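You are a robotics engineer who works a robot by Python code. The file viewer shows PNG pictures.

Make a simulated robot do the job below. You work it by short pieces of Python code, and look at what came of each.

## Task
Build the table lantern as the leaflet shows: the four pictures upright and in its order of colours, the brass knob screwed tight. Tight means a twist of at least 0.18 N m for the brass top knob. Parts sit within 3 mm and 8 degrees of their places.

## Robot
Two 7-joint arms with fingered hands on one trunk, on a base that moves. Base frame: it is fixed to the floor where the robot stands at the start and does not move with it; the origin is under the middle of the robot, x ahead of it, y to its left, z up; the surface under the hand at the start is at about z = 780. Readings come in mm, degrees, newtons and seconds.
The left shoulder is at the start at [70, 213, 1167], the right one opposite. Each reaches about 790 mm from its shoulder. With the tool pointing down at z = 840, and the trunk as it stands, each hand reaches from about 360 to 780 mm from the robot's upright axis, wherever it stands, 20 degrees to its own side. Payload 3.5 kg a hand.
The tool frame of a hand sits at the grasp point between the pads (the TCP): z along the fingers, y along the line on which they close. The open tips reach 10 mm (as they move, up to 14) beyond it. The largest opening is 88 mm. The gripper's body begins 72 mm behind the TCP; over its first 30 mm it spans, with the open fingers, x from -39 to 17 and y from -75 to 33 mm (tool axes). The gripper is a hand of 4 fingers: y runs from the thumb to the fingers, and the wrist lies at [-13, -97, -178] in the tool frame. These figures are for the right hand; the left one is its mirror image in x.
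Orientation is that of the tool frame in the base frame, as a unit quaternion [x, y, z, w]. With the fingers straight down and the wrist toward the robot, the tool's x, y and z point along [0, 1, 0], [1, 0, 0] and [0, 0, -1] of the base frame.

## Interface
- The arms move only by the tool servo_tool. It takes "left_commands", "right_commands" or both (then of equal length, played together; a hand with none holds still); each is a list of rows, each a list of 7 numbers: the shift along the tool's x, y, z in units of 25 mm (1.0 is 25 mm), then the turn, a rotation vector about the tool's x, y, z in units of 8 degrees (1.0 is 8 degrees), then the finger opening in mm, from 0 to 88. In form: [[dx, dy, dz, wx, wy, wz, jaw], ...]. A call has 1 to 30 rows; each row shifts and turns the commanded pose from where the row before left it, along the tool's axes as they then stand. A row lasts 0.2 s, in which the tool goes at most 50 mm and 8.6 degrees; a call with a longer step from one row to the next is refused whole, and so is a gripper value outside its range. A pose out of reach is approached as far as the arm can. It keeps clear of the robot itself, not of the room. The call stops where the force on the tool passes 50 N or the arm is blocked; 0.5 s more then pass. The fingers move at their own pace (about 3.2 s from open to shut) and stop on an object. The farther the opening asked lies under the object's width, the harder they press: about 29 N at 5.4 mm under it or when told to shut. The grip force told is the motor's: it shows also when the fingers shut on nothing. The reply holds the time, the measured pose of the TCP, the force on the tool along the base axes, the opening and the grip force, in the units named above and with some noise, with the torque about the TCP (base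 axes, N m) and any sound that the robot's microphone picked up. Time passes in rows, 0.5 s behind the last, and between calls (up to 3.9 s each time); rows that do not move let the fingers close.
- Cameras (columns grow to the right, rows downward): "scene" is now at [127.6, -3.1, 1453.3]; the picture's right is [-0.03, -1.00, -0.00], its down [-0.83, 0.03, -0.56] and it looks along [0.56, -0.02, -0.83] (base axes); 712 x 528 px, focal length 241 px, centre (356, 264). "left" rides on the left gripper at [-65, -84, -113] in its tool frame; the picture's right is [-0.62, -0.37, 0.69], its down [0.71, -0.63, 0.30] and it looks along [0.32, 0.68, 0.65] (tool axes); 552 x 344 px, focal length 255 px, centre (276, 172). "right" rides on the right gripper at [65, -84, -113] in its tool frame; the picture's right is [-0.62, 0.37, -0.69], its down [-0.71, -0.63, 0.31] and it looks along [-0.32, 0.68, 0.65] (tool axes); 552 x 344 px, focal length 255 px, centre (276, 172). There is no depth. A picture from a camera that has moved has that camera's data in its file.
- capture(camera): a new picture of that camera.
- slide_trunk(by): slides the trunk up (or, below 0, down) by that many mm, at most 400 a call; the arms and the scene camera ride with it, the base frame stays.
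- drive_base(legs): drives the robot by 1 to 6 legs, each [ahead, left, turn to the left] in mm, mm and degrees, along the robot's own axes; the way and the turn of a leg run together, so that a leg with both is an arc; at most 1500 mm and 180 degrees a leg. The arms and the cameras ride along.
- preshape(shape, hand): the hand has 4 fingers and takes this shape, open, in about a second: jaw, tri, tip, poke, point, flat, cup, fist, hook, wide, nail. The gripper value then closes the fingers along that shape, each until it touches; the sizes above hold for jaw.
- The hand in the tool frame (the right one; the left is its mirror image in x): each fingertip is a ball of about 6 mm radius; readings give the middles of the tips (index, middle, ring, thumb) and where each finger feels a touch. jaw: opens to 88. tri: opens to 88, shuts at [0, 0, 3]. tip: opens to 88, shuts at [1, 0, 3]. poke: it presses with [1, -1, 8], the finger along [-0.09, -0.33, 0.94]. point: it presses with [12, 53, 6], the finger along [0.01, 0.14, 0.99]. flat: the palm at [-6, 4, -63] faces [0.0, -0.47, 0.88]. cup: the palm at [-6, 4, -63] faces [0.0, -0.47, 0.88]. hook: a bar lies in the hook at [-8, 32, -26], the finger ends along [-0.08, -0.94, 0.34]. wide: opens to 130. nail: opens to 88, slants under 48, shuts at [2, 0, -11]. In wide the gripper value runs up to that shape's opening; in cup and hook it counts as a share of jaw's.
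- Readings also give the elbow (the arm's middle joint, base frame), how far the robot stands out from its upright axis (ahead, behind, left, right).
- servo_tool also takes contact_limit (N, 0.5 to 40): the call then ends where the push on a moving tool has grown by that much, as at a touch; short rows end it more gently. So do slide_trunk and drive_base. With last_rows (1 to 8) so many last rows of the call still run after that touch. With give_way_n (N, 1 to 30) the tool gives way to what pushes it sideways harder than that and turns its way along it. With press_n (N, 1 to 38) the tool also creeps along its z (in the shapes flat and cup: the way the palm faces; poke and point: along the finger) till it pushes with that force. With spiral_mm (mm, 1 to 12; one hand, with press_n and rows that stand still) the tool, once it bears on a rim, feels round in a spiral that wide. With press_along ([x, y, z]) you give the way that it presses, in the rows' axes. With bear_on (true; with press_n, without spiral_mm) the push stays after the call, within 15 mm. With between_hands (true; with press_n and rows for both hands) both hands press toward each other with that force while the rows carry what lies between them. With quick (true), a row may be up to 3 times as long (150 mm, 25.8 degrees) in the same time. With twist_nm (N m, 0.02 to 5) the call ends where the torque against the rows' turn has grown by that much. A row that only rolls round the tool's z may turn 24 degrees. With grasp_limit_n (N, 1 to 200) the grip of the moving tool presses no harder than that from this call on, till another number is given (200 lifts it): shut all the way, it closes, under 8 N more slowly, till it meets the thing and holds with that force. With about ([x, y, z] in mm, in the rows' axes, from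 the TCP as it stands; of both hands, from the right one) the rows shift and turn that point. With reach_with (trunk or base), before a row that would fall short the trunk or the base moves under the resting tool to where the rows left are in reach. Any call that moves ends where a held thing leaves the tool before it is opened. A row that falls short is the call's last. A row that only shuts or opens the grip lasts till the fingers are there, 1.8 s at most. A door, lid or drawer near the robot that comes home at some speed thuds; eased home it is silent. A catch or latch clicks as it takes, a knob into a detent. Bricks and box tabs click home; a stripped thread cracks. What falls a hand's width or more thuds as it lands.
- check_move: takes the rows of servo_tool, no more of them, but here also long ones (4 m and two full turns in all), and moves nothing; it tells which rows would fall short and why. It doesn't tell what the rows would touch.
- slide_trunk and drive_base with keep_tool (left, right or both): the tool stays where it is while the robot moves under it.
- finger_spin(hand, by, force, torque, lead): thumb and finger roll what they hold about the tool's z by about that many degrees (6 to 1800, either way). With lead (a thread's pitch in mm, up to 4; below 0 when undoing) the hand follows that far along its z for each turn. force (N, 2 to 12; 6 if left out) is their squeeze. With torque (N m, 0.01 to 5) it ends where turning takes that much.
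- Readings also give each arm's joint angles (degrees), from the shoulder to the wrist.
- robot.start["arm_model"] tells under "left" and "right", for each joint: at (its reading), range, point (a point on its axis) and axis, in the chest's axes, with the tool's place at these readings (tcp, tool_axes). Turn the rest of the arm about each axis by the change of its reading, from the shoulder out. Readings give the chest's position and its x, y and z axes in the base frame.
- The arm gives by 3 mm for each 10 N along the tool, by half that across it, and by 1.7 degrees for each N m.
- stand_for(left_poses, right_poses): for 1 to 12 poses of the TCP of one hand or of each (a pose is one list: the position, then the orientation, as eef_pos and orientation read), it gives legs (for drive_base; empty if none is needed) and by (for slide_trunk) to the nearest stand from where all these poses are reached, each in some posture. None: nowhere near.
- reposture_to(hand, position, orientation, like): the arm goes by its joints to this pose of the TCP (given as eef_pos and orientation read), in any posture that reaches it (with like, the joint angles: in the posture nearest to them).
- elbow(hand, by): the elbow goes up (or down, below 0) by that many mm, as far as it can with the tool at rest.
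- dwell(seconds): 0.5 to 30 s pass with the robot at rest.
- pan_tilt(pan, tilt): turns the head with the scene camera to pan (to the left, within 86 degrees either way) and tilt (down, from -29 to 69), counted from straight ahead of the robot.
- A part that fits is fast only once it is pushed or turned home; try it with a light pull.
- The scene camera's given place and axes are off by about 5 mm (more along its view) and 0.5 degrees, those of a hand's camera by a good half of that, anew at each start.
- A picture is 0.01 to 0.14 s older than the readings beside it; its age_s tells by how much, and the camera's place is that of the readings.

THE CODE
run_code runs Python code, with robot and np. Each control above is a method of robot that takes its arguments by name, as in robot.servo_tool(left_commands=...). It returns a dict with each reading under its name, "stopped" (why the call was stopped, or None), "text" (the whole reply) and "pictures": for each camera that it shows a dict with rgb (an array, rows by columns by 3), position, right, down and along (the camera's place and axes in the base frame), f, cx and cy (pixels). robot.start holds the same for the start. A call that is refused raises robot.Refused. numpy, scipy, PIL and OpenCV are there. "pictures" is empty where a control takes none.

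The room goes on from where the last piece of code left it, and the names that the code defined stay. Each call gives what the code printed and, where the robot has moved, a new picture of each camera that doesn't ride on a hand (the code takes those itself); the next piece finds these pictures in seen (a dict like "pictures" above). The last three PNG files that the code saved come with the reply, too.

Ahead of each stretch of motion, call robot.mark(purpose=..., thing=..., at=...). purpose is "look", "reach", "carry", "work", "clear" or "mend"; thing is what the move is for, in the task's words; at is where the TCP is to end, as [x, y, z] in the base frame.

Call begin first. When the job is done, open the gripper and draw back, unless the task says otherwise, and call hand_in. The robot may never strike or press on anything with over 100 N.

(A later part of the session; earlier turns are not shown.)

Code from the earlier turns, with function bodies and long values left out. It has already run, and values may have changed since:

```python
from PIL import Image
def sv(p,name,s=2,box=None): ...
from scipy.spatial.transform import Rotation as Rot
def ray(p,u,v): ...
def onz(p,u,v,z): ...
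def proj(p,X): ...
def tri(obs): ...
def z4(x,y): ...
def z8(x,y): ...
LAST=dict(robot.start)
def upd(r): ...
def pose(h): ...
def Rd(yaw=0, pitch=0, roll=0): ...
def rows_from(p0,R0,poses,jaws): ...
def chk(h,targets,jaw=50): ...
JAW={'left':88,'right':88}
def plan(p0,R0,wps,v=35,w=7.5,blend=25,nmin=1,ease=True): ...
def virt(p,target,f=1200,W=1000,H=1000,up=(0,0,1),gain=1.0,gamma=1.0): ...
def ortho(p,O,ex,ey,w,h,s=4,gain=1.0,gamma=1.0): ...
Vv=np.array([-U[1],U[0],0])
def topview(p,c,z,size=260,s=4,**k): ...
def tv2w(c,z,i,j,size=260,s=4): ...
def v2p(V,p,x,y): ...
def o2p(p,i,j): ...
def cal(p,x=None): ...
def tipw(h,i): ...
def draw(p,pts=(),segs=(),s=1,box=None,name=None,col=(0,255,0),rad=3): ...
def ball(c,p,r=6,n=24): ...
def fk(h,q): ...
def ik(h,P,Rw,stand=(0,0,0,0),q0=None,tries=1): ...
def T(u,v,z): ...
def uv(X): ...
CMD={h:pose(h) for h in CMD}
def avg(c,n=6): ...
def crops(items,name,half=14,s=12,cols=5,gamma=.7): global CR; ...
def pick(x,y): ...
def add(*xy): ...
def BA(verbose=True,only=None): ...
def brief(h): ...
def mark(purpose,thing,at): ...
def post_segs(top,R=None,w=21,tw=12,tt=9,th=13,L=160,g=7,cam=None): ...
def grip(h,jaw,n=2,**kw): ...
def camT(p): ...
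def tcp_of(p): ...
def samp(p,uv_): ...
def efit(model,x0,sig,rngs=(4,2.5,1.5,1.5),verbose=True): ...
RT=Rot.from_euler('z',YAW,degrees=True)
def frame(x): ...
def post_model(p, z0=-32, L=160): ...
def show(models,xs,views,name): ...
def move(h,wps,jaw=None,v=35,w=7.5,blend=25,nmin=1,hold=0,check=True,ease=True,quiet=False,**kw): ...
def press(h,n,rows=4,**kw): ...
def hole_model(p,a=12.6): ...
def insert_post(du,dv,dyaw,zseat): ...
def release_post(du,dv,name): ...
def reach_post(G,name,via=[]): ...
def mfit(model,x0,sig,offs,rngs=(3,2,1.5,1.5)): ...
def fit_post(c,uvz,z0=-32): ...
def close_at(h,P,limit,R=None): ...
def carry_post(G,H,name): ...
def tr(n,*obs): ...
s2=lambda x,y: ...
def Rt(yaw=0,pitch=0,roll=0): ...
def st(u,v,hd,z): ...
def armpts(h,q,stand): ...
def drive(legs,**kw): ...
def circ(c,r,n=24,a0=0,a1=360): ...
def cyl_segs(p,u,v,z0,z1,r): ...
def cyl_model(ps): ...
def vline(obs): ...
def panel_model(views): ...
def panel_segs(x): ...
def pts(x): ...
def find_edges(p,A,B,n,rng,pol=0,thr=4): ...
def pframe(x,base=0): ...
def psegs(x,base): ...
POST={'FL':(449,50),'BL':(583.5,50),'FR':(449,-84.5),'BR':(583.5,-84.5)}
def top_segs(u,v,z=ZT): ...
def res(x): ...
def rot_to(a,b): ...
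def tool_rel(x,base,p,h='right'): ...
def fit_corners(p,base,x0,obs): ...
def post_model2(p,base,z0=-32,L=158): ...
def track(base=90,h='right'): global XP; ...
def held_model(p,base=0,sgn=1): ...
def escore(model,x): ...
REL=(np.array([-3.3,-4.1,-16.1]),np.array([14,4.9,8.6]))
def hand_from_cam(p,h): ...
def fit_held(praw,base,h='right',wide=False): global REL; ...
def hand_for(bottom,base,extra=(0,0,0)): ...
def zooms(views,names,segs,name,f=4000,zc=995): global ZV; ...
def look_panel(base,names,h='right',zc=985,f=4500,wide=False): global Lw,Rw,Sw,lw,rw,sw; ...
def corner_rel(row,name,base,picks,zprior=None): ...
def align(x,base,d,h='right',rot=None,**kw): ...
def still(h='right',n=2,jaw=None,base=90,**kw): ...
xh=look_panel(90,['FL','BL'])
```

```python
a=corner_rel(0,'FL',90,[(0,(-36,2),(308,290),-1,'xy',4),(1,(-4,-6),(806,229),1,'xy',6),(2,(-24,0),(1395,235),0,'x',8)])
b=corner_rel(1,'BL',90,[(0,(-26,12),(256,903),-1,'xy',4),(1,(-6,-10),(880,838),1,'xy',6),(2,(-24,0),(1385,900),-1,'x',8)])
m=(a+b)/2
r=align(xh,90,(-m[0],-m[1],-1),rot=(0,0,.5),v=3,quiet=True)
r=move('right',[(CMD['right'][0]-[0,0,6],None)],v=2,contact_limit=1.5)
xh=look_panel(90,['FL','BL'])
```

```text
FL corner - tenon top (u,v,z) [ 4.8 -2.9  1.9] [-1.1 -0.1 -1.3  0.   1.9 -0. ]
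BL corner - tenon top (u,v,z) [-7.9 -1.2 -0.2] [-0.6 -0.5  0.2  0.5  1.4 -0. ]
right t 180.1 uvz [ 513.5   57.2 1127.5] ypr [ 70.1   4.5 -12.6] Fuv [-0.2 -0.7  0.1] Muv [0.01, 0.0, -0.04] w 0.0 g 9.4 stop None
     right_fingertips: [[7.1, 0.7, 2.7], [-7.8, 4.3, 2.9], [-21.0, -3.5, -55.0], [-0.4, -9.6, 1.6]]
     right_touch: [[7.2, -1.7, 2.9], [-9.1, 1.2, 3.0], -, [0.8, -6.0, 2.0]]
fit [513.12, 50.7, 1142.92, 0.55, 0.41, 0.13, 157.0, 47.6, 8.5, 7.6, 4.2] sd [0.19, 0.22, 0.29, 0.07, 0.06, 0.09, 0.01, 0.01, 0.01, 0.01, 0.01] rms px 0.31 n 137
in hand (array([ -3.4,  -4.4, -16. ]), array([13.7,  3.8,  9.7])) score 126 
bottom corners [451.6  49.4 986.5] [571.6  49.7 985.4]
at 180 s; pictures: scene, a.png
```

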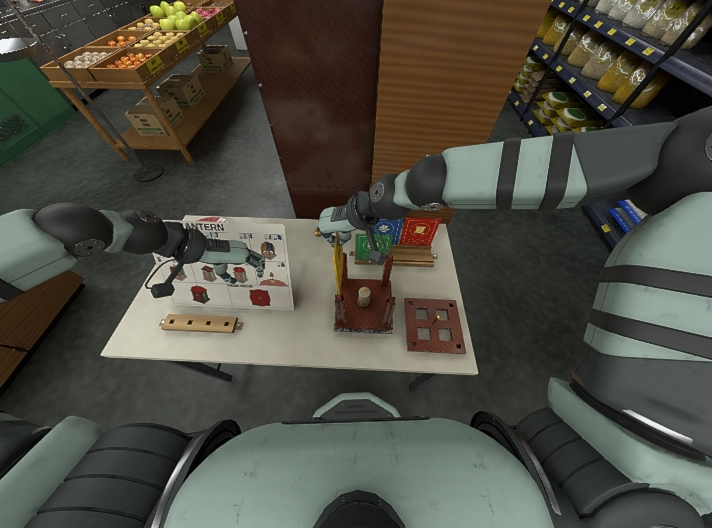

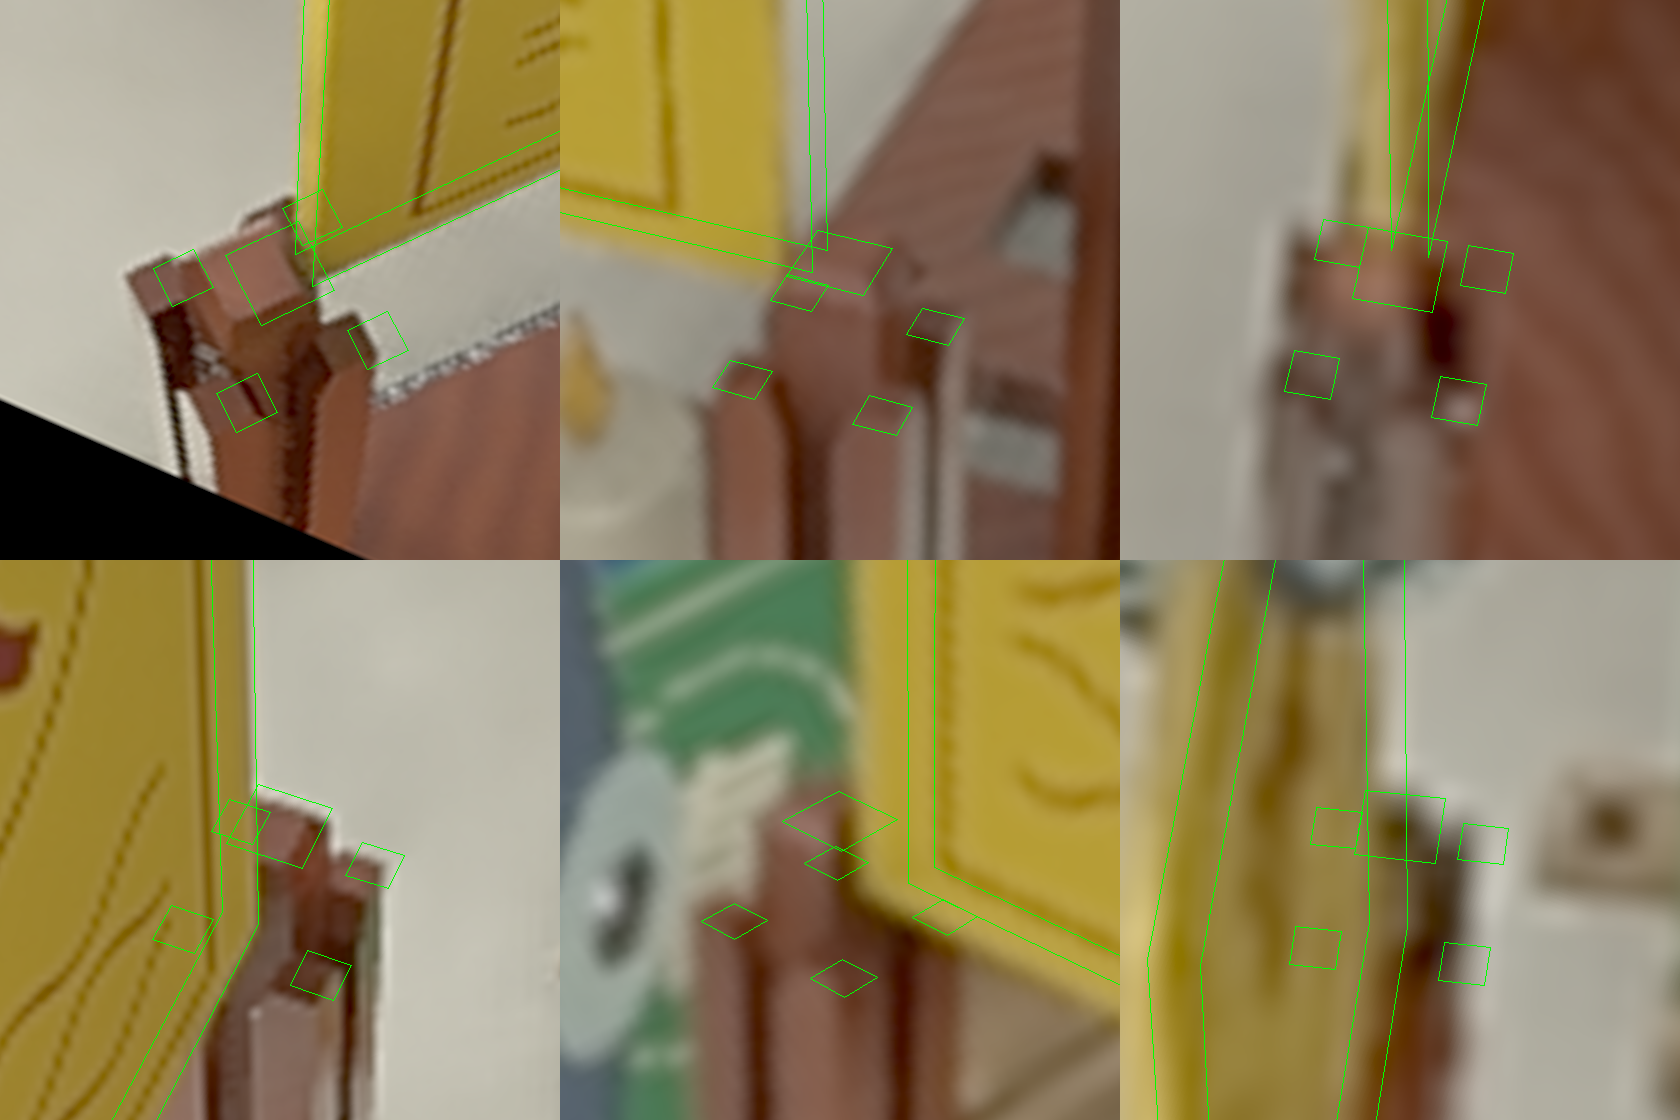

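```python
a=corner_rel(0,'FL',90,[(0,(-30,5),(313,287),-1,'xy',4),(1,(-4,-6),(784,286),1,'xy',6),(2,(-24,0),(1376,250),0,'x',8)])
b=corner_rel(1,'BL',90,[(0,(-14,9),(257,925),-1,'xy',4),(1,(-6,-10),(857,892),1,'xy',6),(2,(-24,0),(1378,900),-1,'x',8)])
m=(a+b)/2
r=move('right',[(CMD['right'][0]+T(0,-m[1]*.7,-11),None)],v=2,contact_limit=1.5)
xh=look_panel(90,['FL','BL'],zc=980)
```

```text
FL corner - tenon top (u,v,z) [ 6.2 -0.3 -4.8] [-0.9 -0.2 -1.   0.1  1.7 -0. ]
BL corner - tenon top (u,v,z) [-6.5  0.5 -7.2] [-0.1 -0.7  0.7  0.8  0.5  0. ]
right t 181.9 uvz [ 514.1   57.1 1116.5] ypr [ 70.    4.5 -12.6] Fuv [-0.1  0.3 -1.5] Muv [0.01, 0.05, 0.0] w 0.0 g 9.1 stop None
     right_fingertips: [[7.1, 0.7, 2.7], [-7.8, 4.3, 2.9], [-21.0, -3.5, -55.0], [-0.4, -9.6, 1.6]]
     right_touch: [[7.6, -1.7, 2.5], [-8.6, 1.6, 2.5], -, [1.2, -6.0, 1.7]]
fit [513.33, 50.63, 1132.98, 0.55, 0.3, 0.12, 157.0, 47.6, 8.5, 7.6, 4.2] sd [0.19, 0.22, 0.29, 0.07, 0.06, 0.09, 0.01, 0.01, 0.01, 0.01, 0.01] rms px 0.29 n 136
in hand (array([ -3.4,  -4.4, -16. ]), array([13.7,  3.8,  9.8])) score 128 
bottom corners [451.8  49.7 976.6] [571.8  49.9 975.4]
at 182 s; pictures: scene, a.png
```

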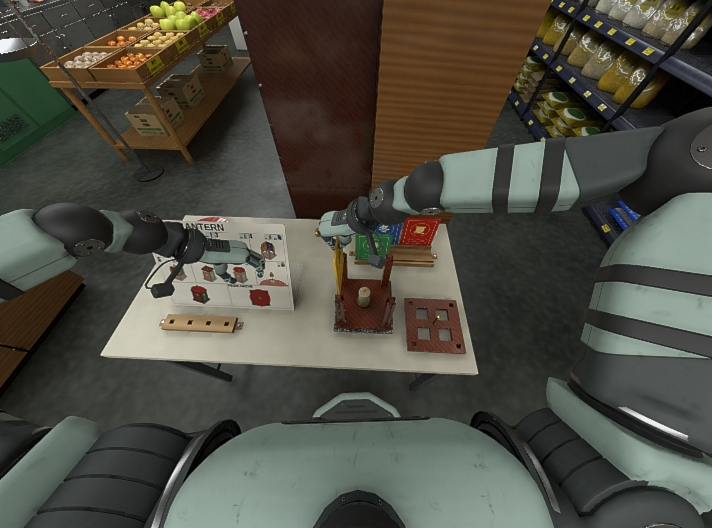

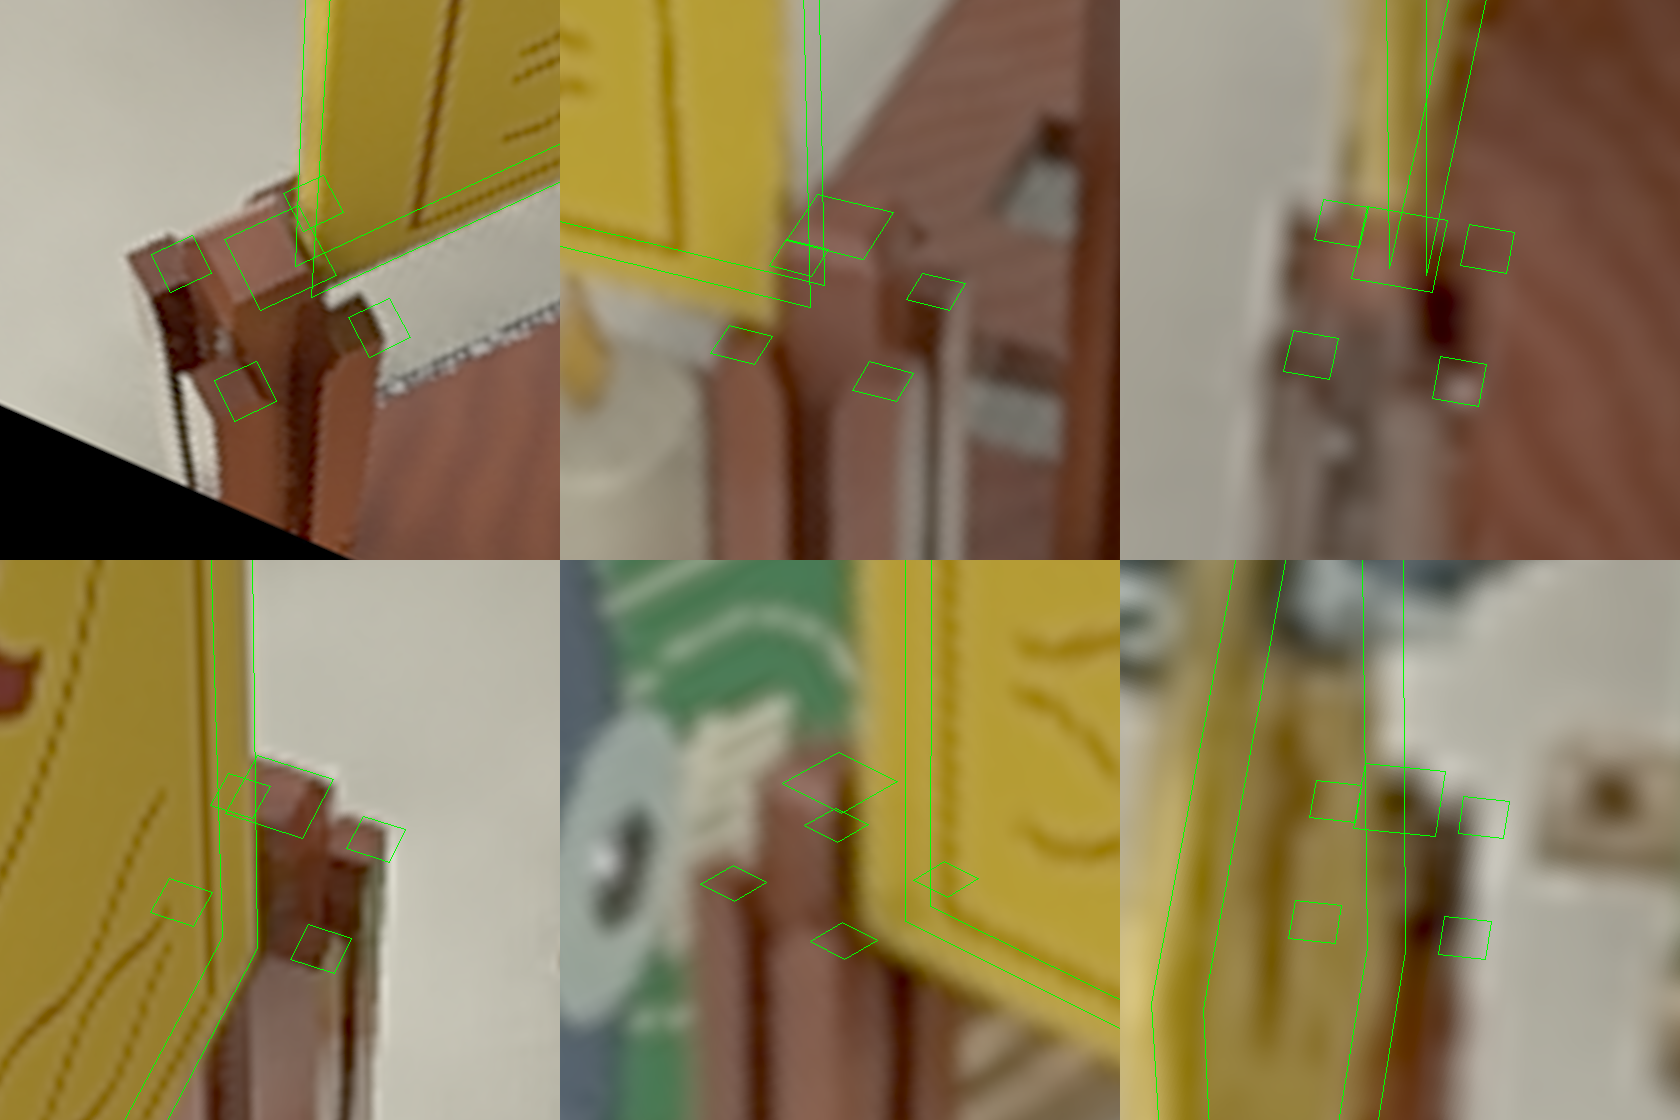

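```python
r=move('right',[(CMD['right'][0]+T(0,0,-12),None)],v=2.5,contact_limit=1.5)
xh=look_panel(90,['FL','BL'],zc=975)
```

```text
right t 183.8 uvz [ 514.6   57.1 1105.7] ypr [ 70.    4.5 -12.6] Fuv [ 0.2 -0.2 -0.6] Muv [0.04, 0.01, -0.02] w 0.0 g 8.9 stop None
     right_fingertips: [[7.1, 0.7, 2.7], [-7.8, 4.3, 2.9], [-21.0, -3.5, -55.0], [-0.4, -9.6, 1.6]]
     right_touch: [[7.3, -2.3, 2.6], [-8.5, 0.8, 3.3], -, [1.4, -5.7, 1.5]]
fit [512.49, 48.61, 1120.5, 0.57, 0.47, 0.12, 157.0, 47.6, 8.5, 7.6, 4.2] sd [0.19, 0.23, 0.3, 0.08, 0.07, 0.09, 0.01, 0.01, 0.01, 0.01, 0.01] rms px 0.35 n 136
in hand (array([ -3.4,  -4.4, -16.1]), array([13.7,  3.8,  9.8])) score 124 
bottom corners [450.9  47.2 964.1] [570.9  47.4 962.9]
at 184 s; pictures: scene, a.png
```

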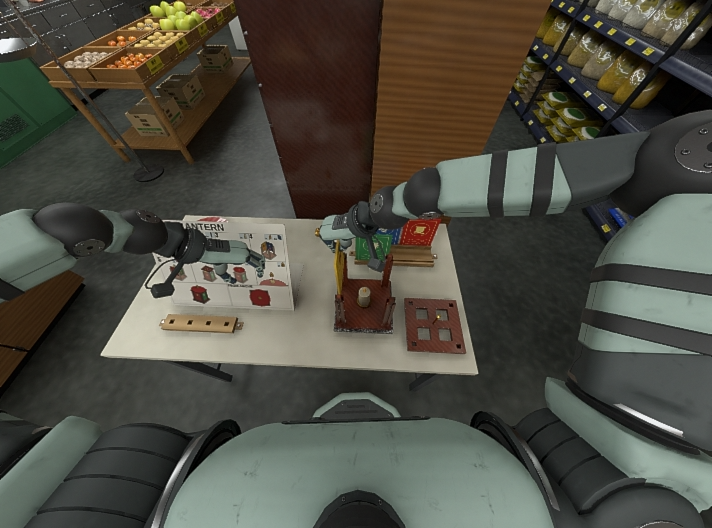

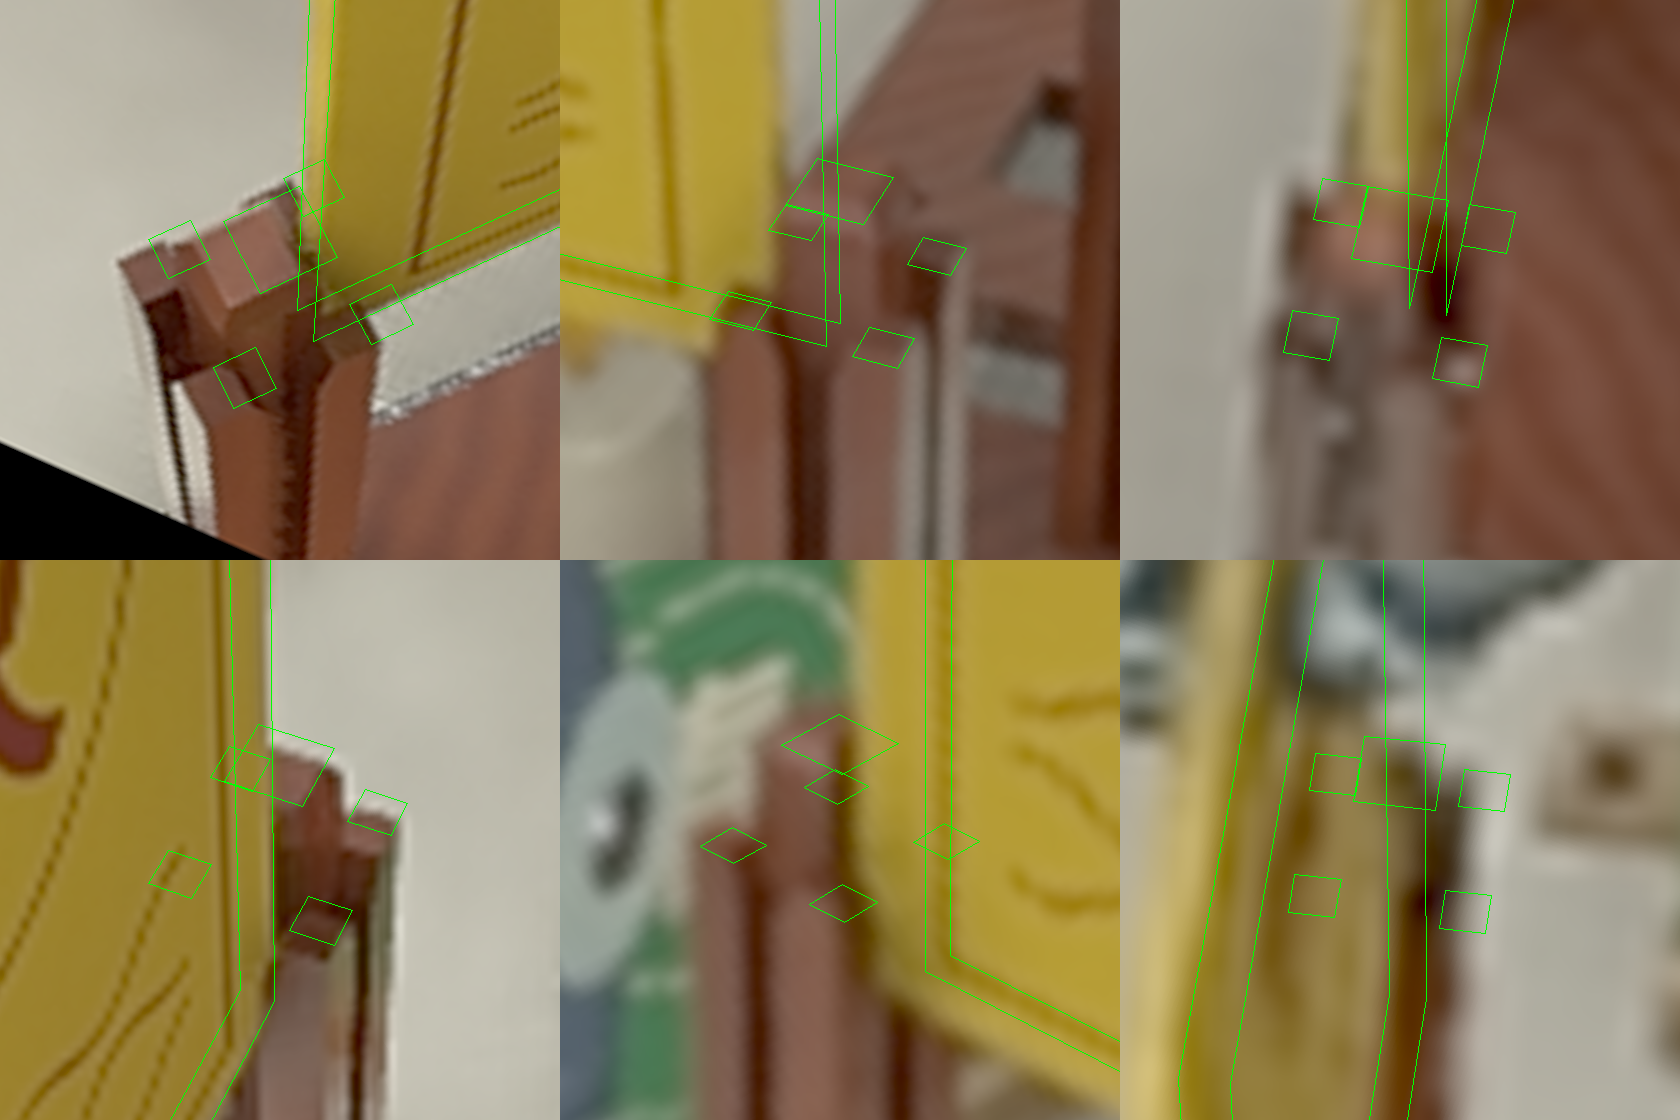

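```python
def slide(h,base,du,dv,dz):
    P0=CMD[h][0]; rel0=REL[1].copy()
    r=move(h,[(P0+T(du*.25,dv*.25,-35),None)],v=5,contact_limit=2)
    if r['stopped']: return r
    Sx=avg('scene',2); pw=avg(h,2)
    r=move(h,[(P0+T(du,dv,dz),None)],v=10,contact_limit=3)
    return r
r=slide('right',90,-1.3,-1.0,-150)
Rw=avg('right');Lw=avg('left'); sv(Rw,'b.png',2)
draw(virt(cal(Lw),T(516,0,900),f=1500,W=900,H=900,gamma=.7),segs=sum([top_segs(*POST[k]) for k in POST],[]),name='a.png')
```

```text
right t 186.1 uvz [ 512.8   55.8 1071.3] ypr [ 70.1   4.5 -12.6] Fuv [ 0.4 -0.  -1.4] Muv [0.01, 0.0, 0.01] w 0.0 g 9.2 stop None
     right_fingertips: [[7.1, 0.7, 2.7], [-7.8, 4.3, 2.9], [-21.0, -3.5, -55.0], [-0.4, -9.6, 1.6]]
     right_touch: [[7.1, -2.2, 3.2], [-9.0, 0.6, 3.2], -, [0.9, -6.0, 1.6]]
right t 191.5 uvz [513.1  58.2 958.5] ypr [ 70.1   4.5 -12.6] Fuv [0.5 0.2 0.5] Muv [-0.0, 0.01, -0.01] w 0.0 g 9.5 stop stopped in row 14 (right hand): the force on the tool changed by as much as was asked; the commanded pose now lies on the row's line, as far along as the tool got
     right_fingertips: [[6.9, 1.6, 3.0], [-7.8, 4.3, 2.9], [-21.0, -3.5, -55.0], [-0.4, -9.6, 1.6]]
     right_touch: [[7.1, -2.2, 3.1], [-8.5, 1.1, 2.9], -, [1.3, -6.1, 2.6]]
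     stopped in row 14 (right hand): the force on the tool changed by as much as was asked; the commanded pose now lies on the row's line, as far along as the tool got
at 191 s; pictures: scene, b.png, a.png
```

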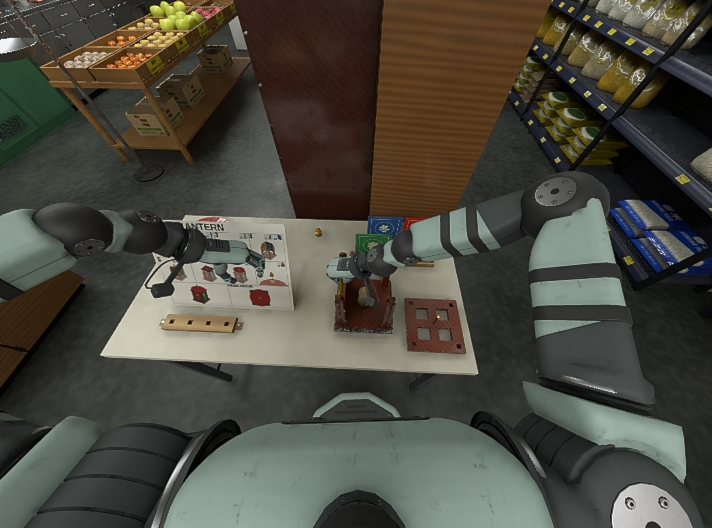

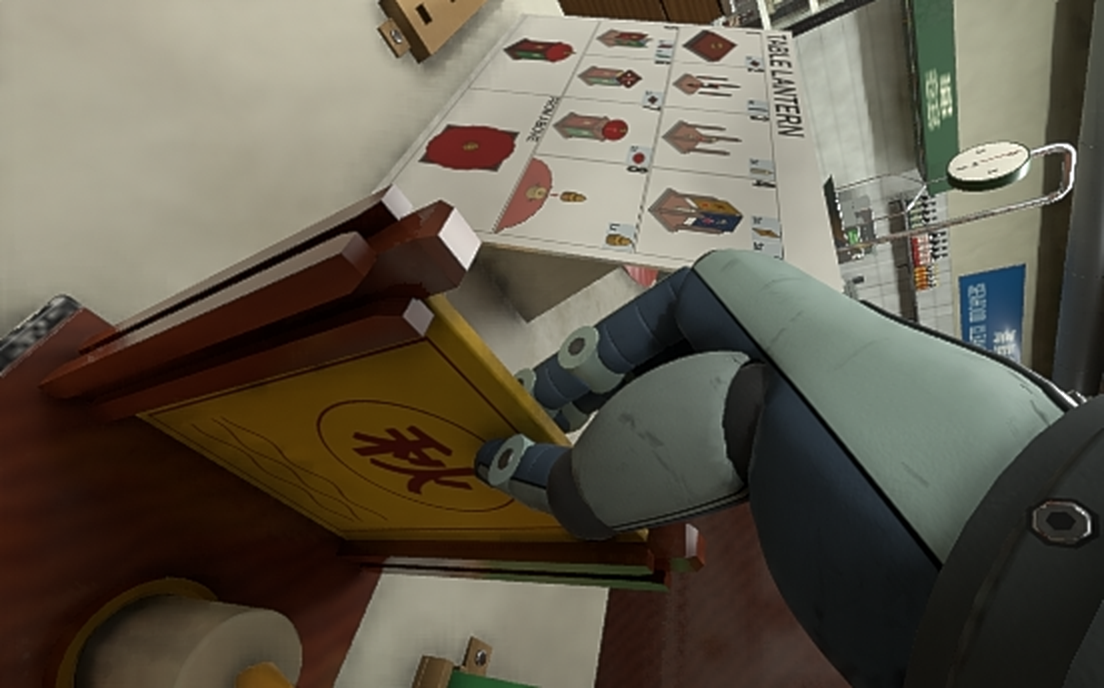

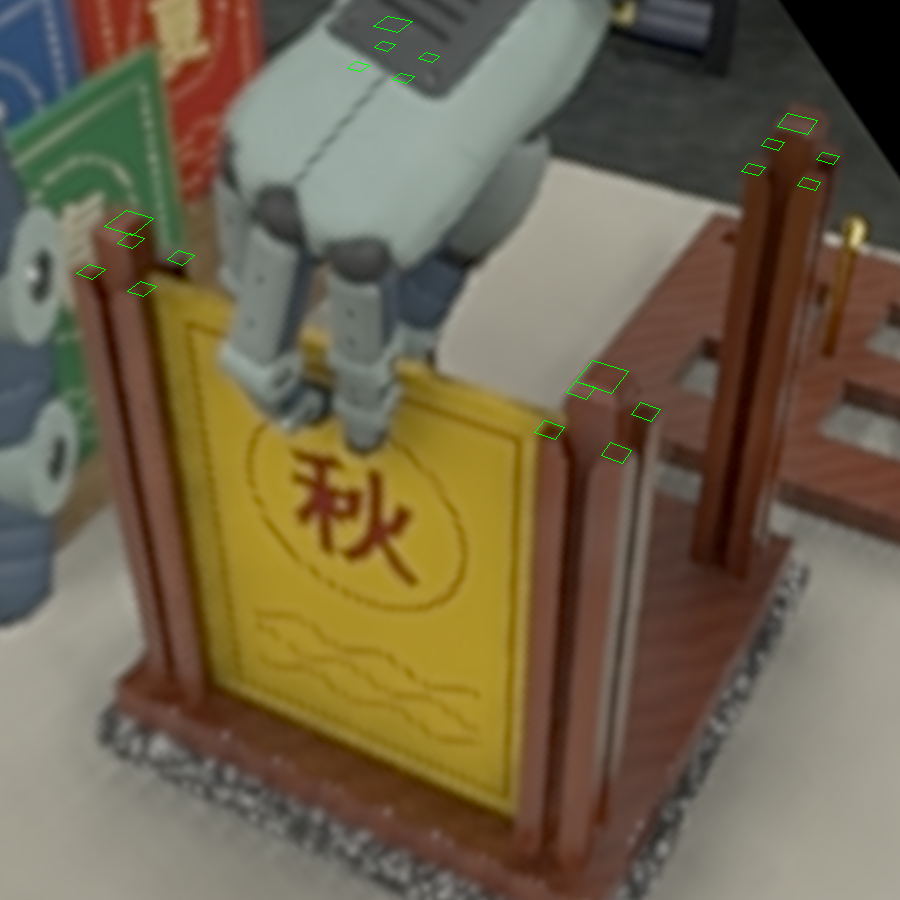

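```python
mark('clear','yellow picture',CMD['right'][0]+[0,0,65])
grip('right',34,1)
P0=CMD['right'][0]
r=move('right',[(P0+[0,0,65],None)],v=24,quiet=True)
G=T(775,-79.5,922)
mark('reach','blue picture',G)
r=move('right',[(T(640,-20,1040),Rt(40)),(G+[0,0,95],Rt(0)),(G,None)],v=30,blend=30,hold=1)
Ru=avg('right');ru=cal(Ru)
def rack_view(p,u,v):
    P0,Q=hand_from_cam(p,'right'); print('hand by cam',uv(P0),'cmd',uv(CMD['right'][0]))
    draw(cal(p),segs=panel_segs([u,v,949,0,0,0,120,4,157]),s=2.5,name='a.png')
    Image.fromarray(ortho(cal(p),T(u-2,v+70,961),-Vv,[0,0,-1],140,175,4)).save('b.png')
rack_view(Ru,772,-79.5)
```

```text
right t 193.3 uvz [513.1  57.9 958.3] ypr [ 70.1   4.5 -12.6] Fuv [-0.6 -0.   0.7] Muv [-0.01, 0.02, 0.01] w 33.9 g 0.1 stop None
     right_mean force: [0.19, 0.01, 0.23]
     right_fingertips: [[7.0, 22.9, 3.4], [-7.8, 23.4, 3.9], [-21.0, -6.1, -47.6], [-0.1, -24.1, 3.2]]
right t 199.1 uvz [773.7 -77.  923.6] ypr [-11.  -0.   0.] Fuv [-0.1  0.6  0.2] Muv [-0.02, 0.02, 0.0] w 33.9 g 0.1 stop None
     right_fingertips: [[7.0, 22.9, 3.4], [-7.8, 23.4, 3.9], [-21.0, -6.1, -47.6], [-0.1, -24.1, 3.2]]
hand by cam [773.  -76.7 923.2] cmd [775.  -79.5 922. ]
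at 199 s; pictures: scene, a.png, b.png
```

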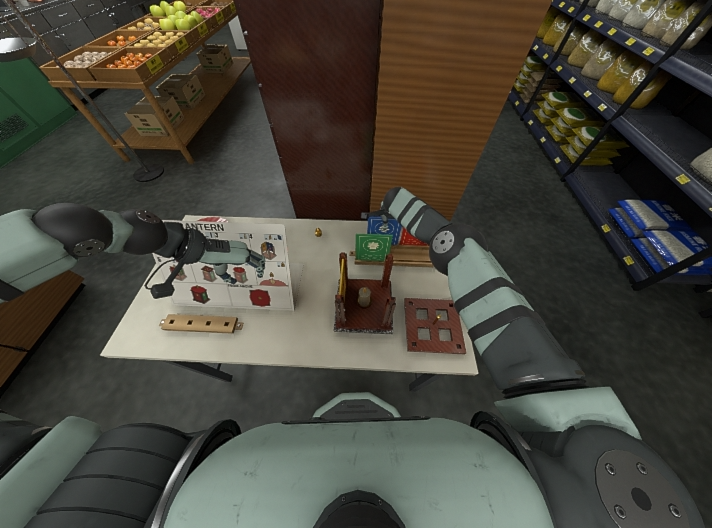

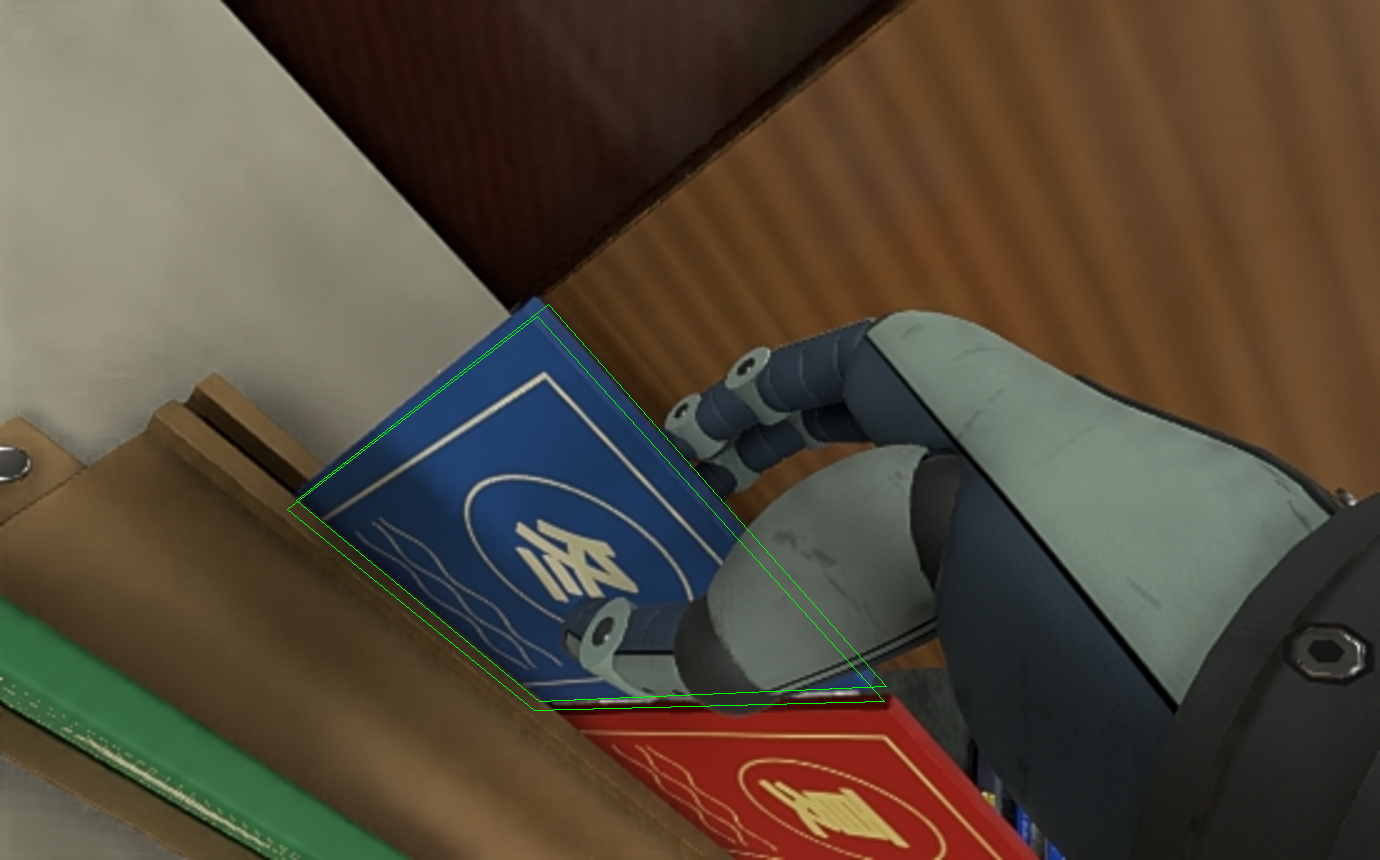

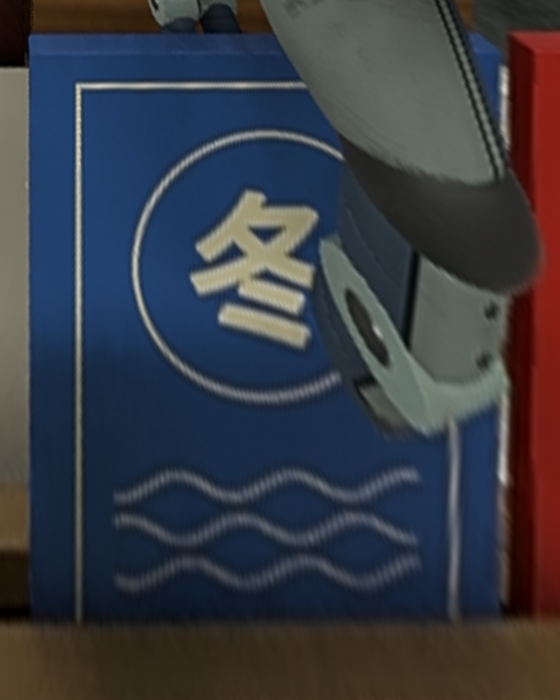

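```python
close_at('right',G+T(2.5,0.5,0),8)
mark('carry','blue picture',T(586,-17,948))
P0=CMD['right'][0]
r=move('right',[(P0+[0,0,25],None)],v=8,contact_limit=6)
REL=(np.array([0,-4,-25.]),np.array([0,0,0.]))
Rv=avg('right'); x=fit_held(Rv,0,wide=True); draw(cal(Rv),segs=psegs(x,0),s=2.5,name='b.png')
```

```text
right t 201.8 uvz [777.7 -77.  924. ] ypr [-11.  -0.   0.] Fuv [ 0.1 -0.1  0.8] Muv [0.03, -0.0, 0.0] w 0.3 g 8.2 stop None
     right_mean force: [-0.12, 0.28, 0.65]
     right_fingertips: [[7.9, 4.3, 4.3], [-8.4, 5.1, 2.1], [-20.5, -5.9, -51.1], [0.8, -9.3, 3.6]]
     right_touch: [[8.3, 0.3, 3.7], [-8.2, -0.3, 3.1], -, [-0.2, -5.1, 3.6]]
right t 203.3 uvz [776.  -77.3 950.2] ypr [-11.  -0.   0.] Fuv [ 0.4 -0.3  0. ] Muv [0.01, -0.02, 0.01] w 0.3 g 8.0 stop None
     right_fingertips: [[7.7, 3.4, 4.2], [-8.4, 5.1, 2.1], [-20.6, -3.7, -55.3], [-0.5, -9.5, 3.0]]
     right_touch: [[7.1, -0.4, 3.8], [-8.9, 1.1, 3.2], -, [-1.5, -4.8, 3.5]]
fit [773.28, -78.35, 973.27, 0.48, 1.97, 8.29, 157.0, 47.6, 8.5, 7.6, 4.2] sd [0.19, 0.09, 0.29, 0.07, 0.06, 0.1, 0.01, 0.01, 0.01, 0.01, 0.01] rms px 0.28 n 141
in hand (array([ -1.6,  -3.5, -22.9]), array([0.6, 2. , 8.3])) score 128 
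bottom corners [759.2 -18.1 817. ] [ 776.5 -136.8  815.7]
at 203 s; pictures: scene, b.png
```

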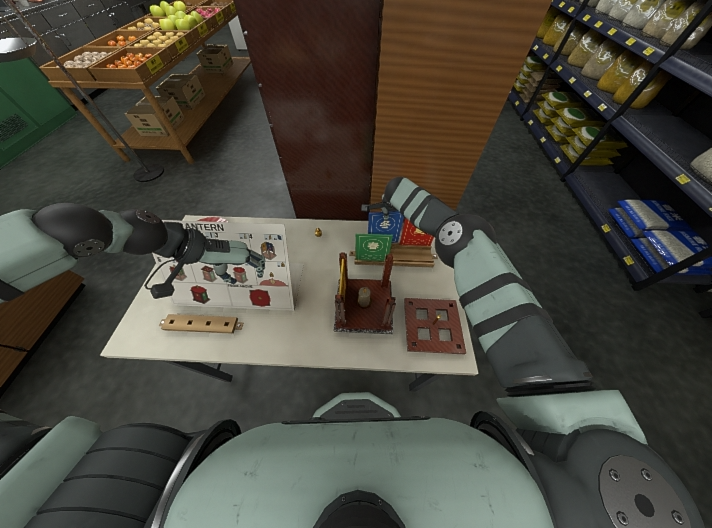

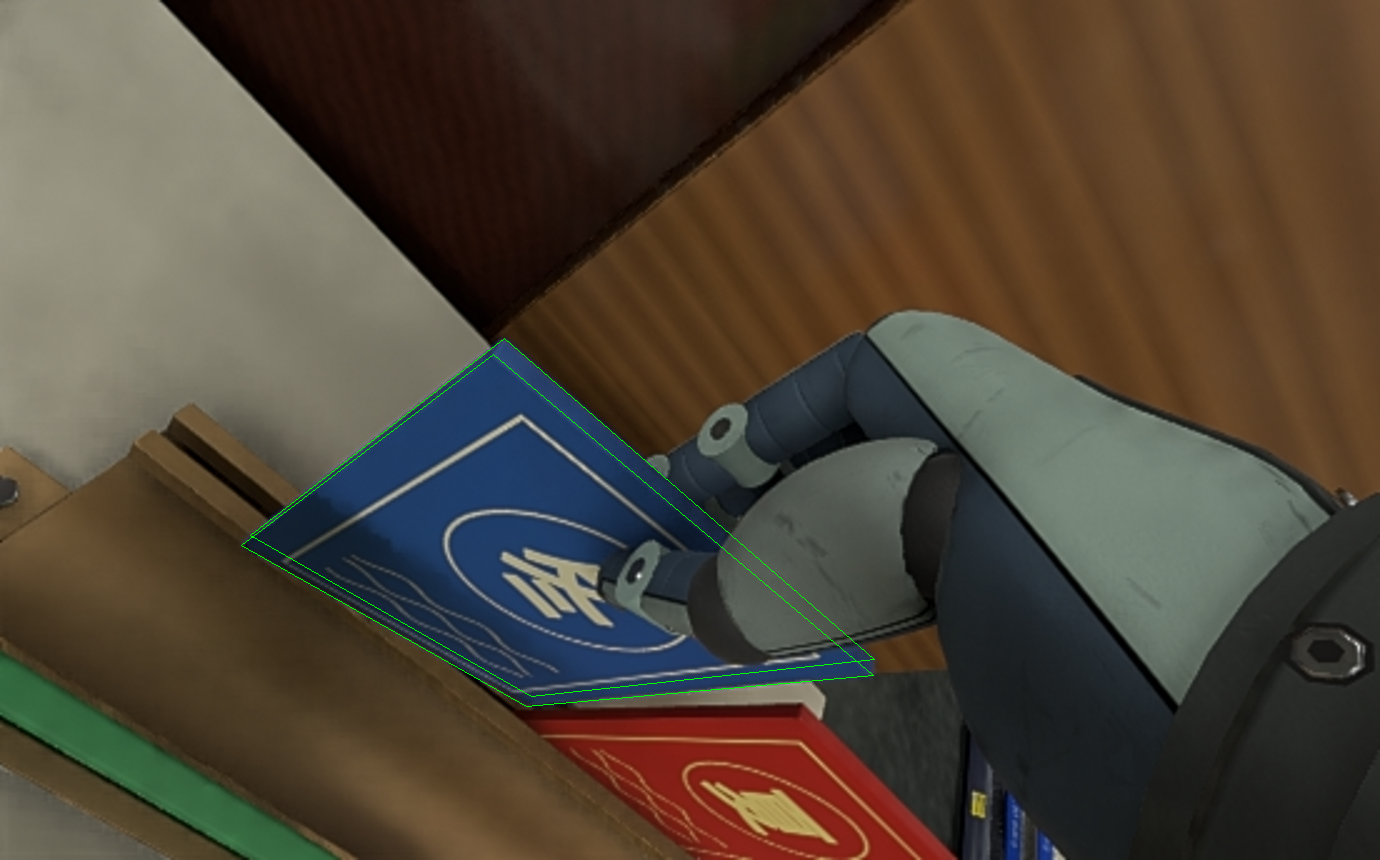

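```python
P1,Q1=hand_for(T(583.5,-17.2,997),0)
P0=CMD['right'][0]
r=move('right',[(np.array([*(P0+T(-3,4,0))[:2],1135]),Q1),(P1+[0,0,20],Q1),(P1,None)],v=24,w=3,blend=30,hold=3)
xh=look_panel(0,['BL','BR'])
```

```text
right t 208.4 uvz [ 587.9  -14.8 1133.7] ypr [-19.4   1.8  -0.4] Fuv [-0.4  0.5 -0.9] Muv [0.03, 0.01, -0.01] w 0.3 g 7.8 stop None
     right_mean force: [-0.3, 0.22, -0.49]
     right_fingertips: [[7.7, 3.4, 4.2], [-7.3, 5.5, 1.9], [-21.1, -3.2, -55.5], [-0.2, -9.2, 3.3]]
     right_touch: [[8.2, -0.9, 3.8], [-7.8, 0.8, 1.8], -, [-0.1, -5.8, 2.9]]
fit [582.66, -14.56, 1157.55, -0.97, -1.49, -1.17, 157.0, 47.6, 8.5, 7.6, 4.2] sd [0.17, 0.09, 0.26, 0.07, 0.05, 0.09, 0.01, 0.01, 0.01, 0.01, 0.01] rms px 0.47 n 143
in hand (array([ -0.5,  -5. , -23.6]), array([-0.2,  0.2,  7.2])) score 128 
bottom corners [588.   42.7 999.6] [ 585.5  -77.2 1001.6]
at 208 s; pictures: scene, a.png
```

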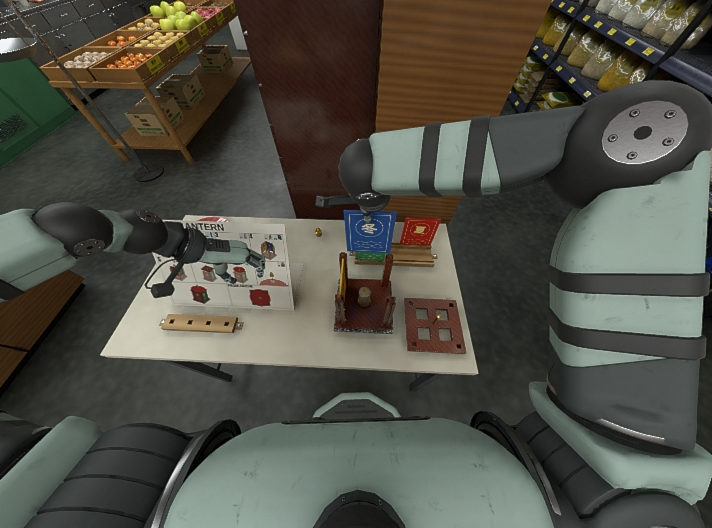

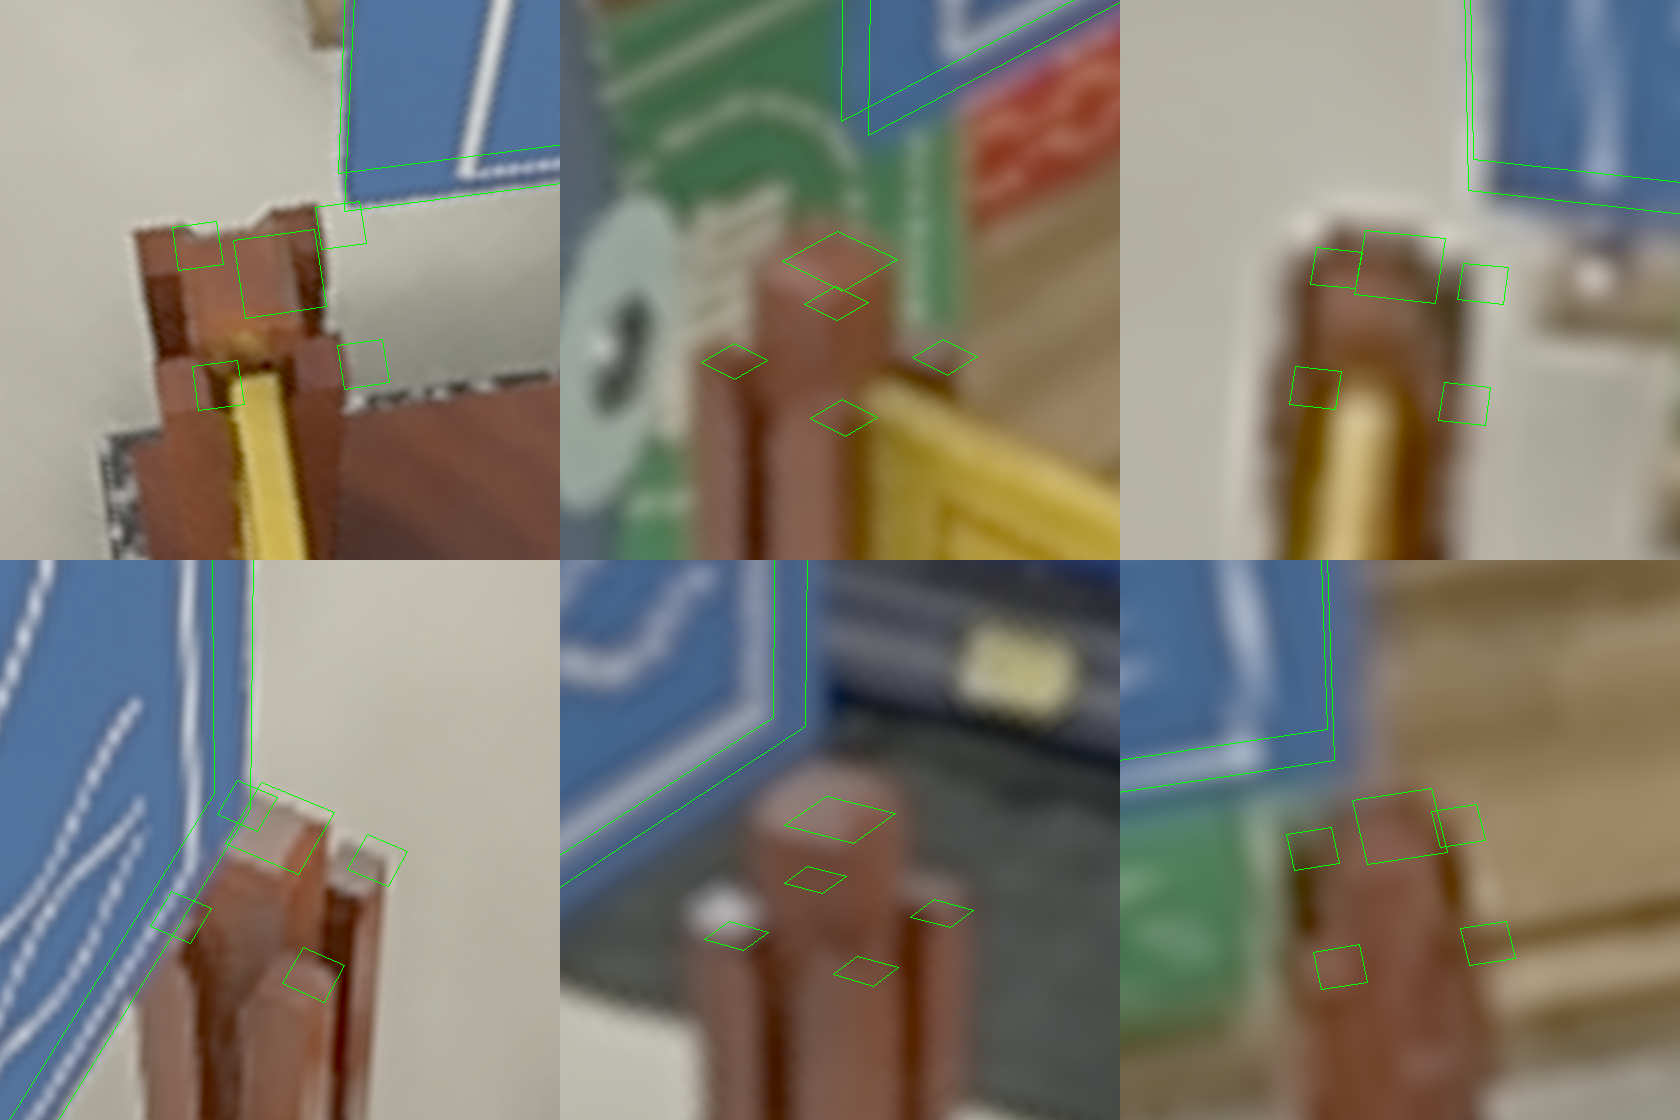

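```python
a=corner_rel(0,'BL',0,[(0,(-38,3),(349,208),-1,'xy',4),(1,(-6,-10),(866,160),-1,'xy',6),(2,(-26,0),(1490,220),-1,'xy',10)])
b=corner_rel(1,'BR',0,[(0,(-20,10),(252,808),-1,'xy',5),(1,(-12,-22),(822,745),-1,'xy',8),(2,(-5,0),(1378,785),-1,'xy',10)])
m=(a+b)/2
r=align(xh,0,(-m[0],-m[1],-(m[2]-2.5)),rot=(-0.9,-1.2,-1.1),v=3,w=1,hold=1)
xh=look_panel(0,['BL','BR'])
```

```text
BL corner - tenon top (u,v,z) [  7.3 -12.3   4.1] [-0.7 -0.7  1.4  0.4  0.1 -0.1]
BR corner - tenon top (u,v,z) [2.5 1.2 7.1] [-0.   0.3 -0.3 -0.4  0.6  0.1]
right t 209.2 uvz [ 586.1  -12.1 1132.2] ypr [-18.2   0.5   0.3] Fuv [ 0.  -0.1 -1. ] Muv [-0.01, 0.02, 0.03] w 0.3 g 7.6 stop None
     right_fingertips: [[6.7, 1.2, 3.2], [-7.3, 5.5, 1.9], [-21.1, -3.2, -55.5], [-0.2, -9.9, 2.9]]
     right_touch: [[7.2, -1.0, 4.4], [-7.4, 0.8, 2.0], -, [0.2, -6.1, 2.8]]
fit [580.21, -9.59, 1153.7, -0.11, -1.48, 0.76, 157.0, 47.6, 8.5, 7.6, 4.2] sd [0.17, 0.09, 0.27, 0.07, 0.05, 0.09, 0.01, 0.01, 0.01, 0.01, 0.01] rms px 0.43 n 143
in hand (array([ -0.6,  -5.7, -23.4]), array([-0.4, -1. ,  8.1])) score 129 
bottom corners [583.5  50.1 996.6] [585.1 -69.9 996.9]
at 209 s; pictures: scene, a.png
```

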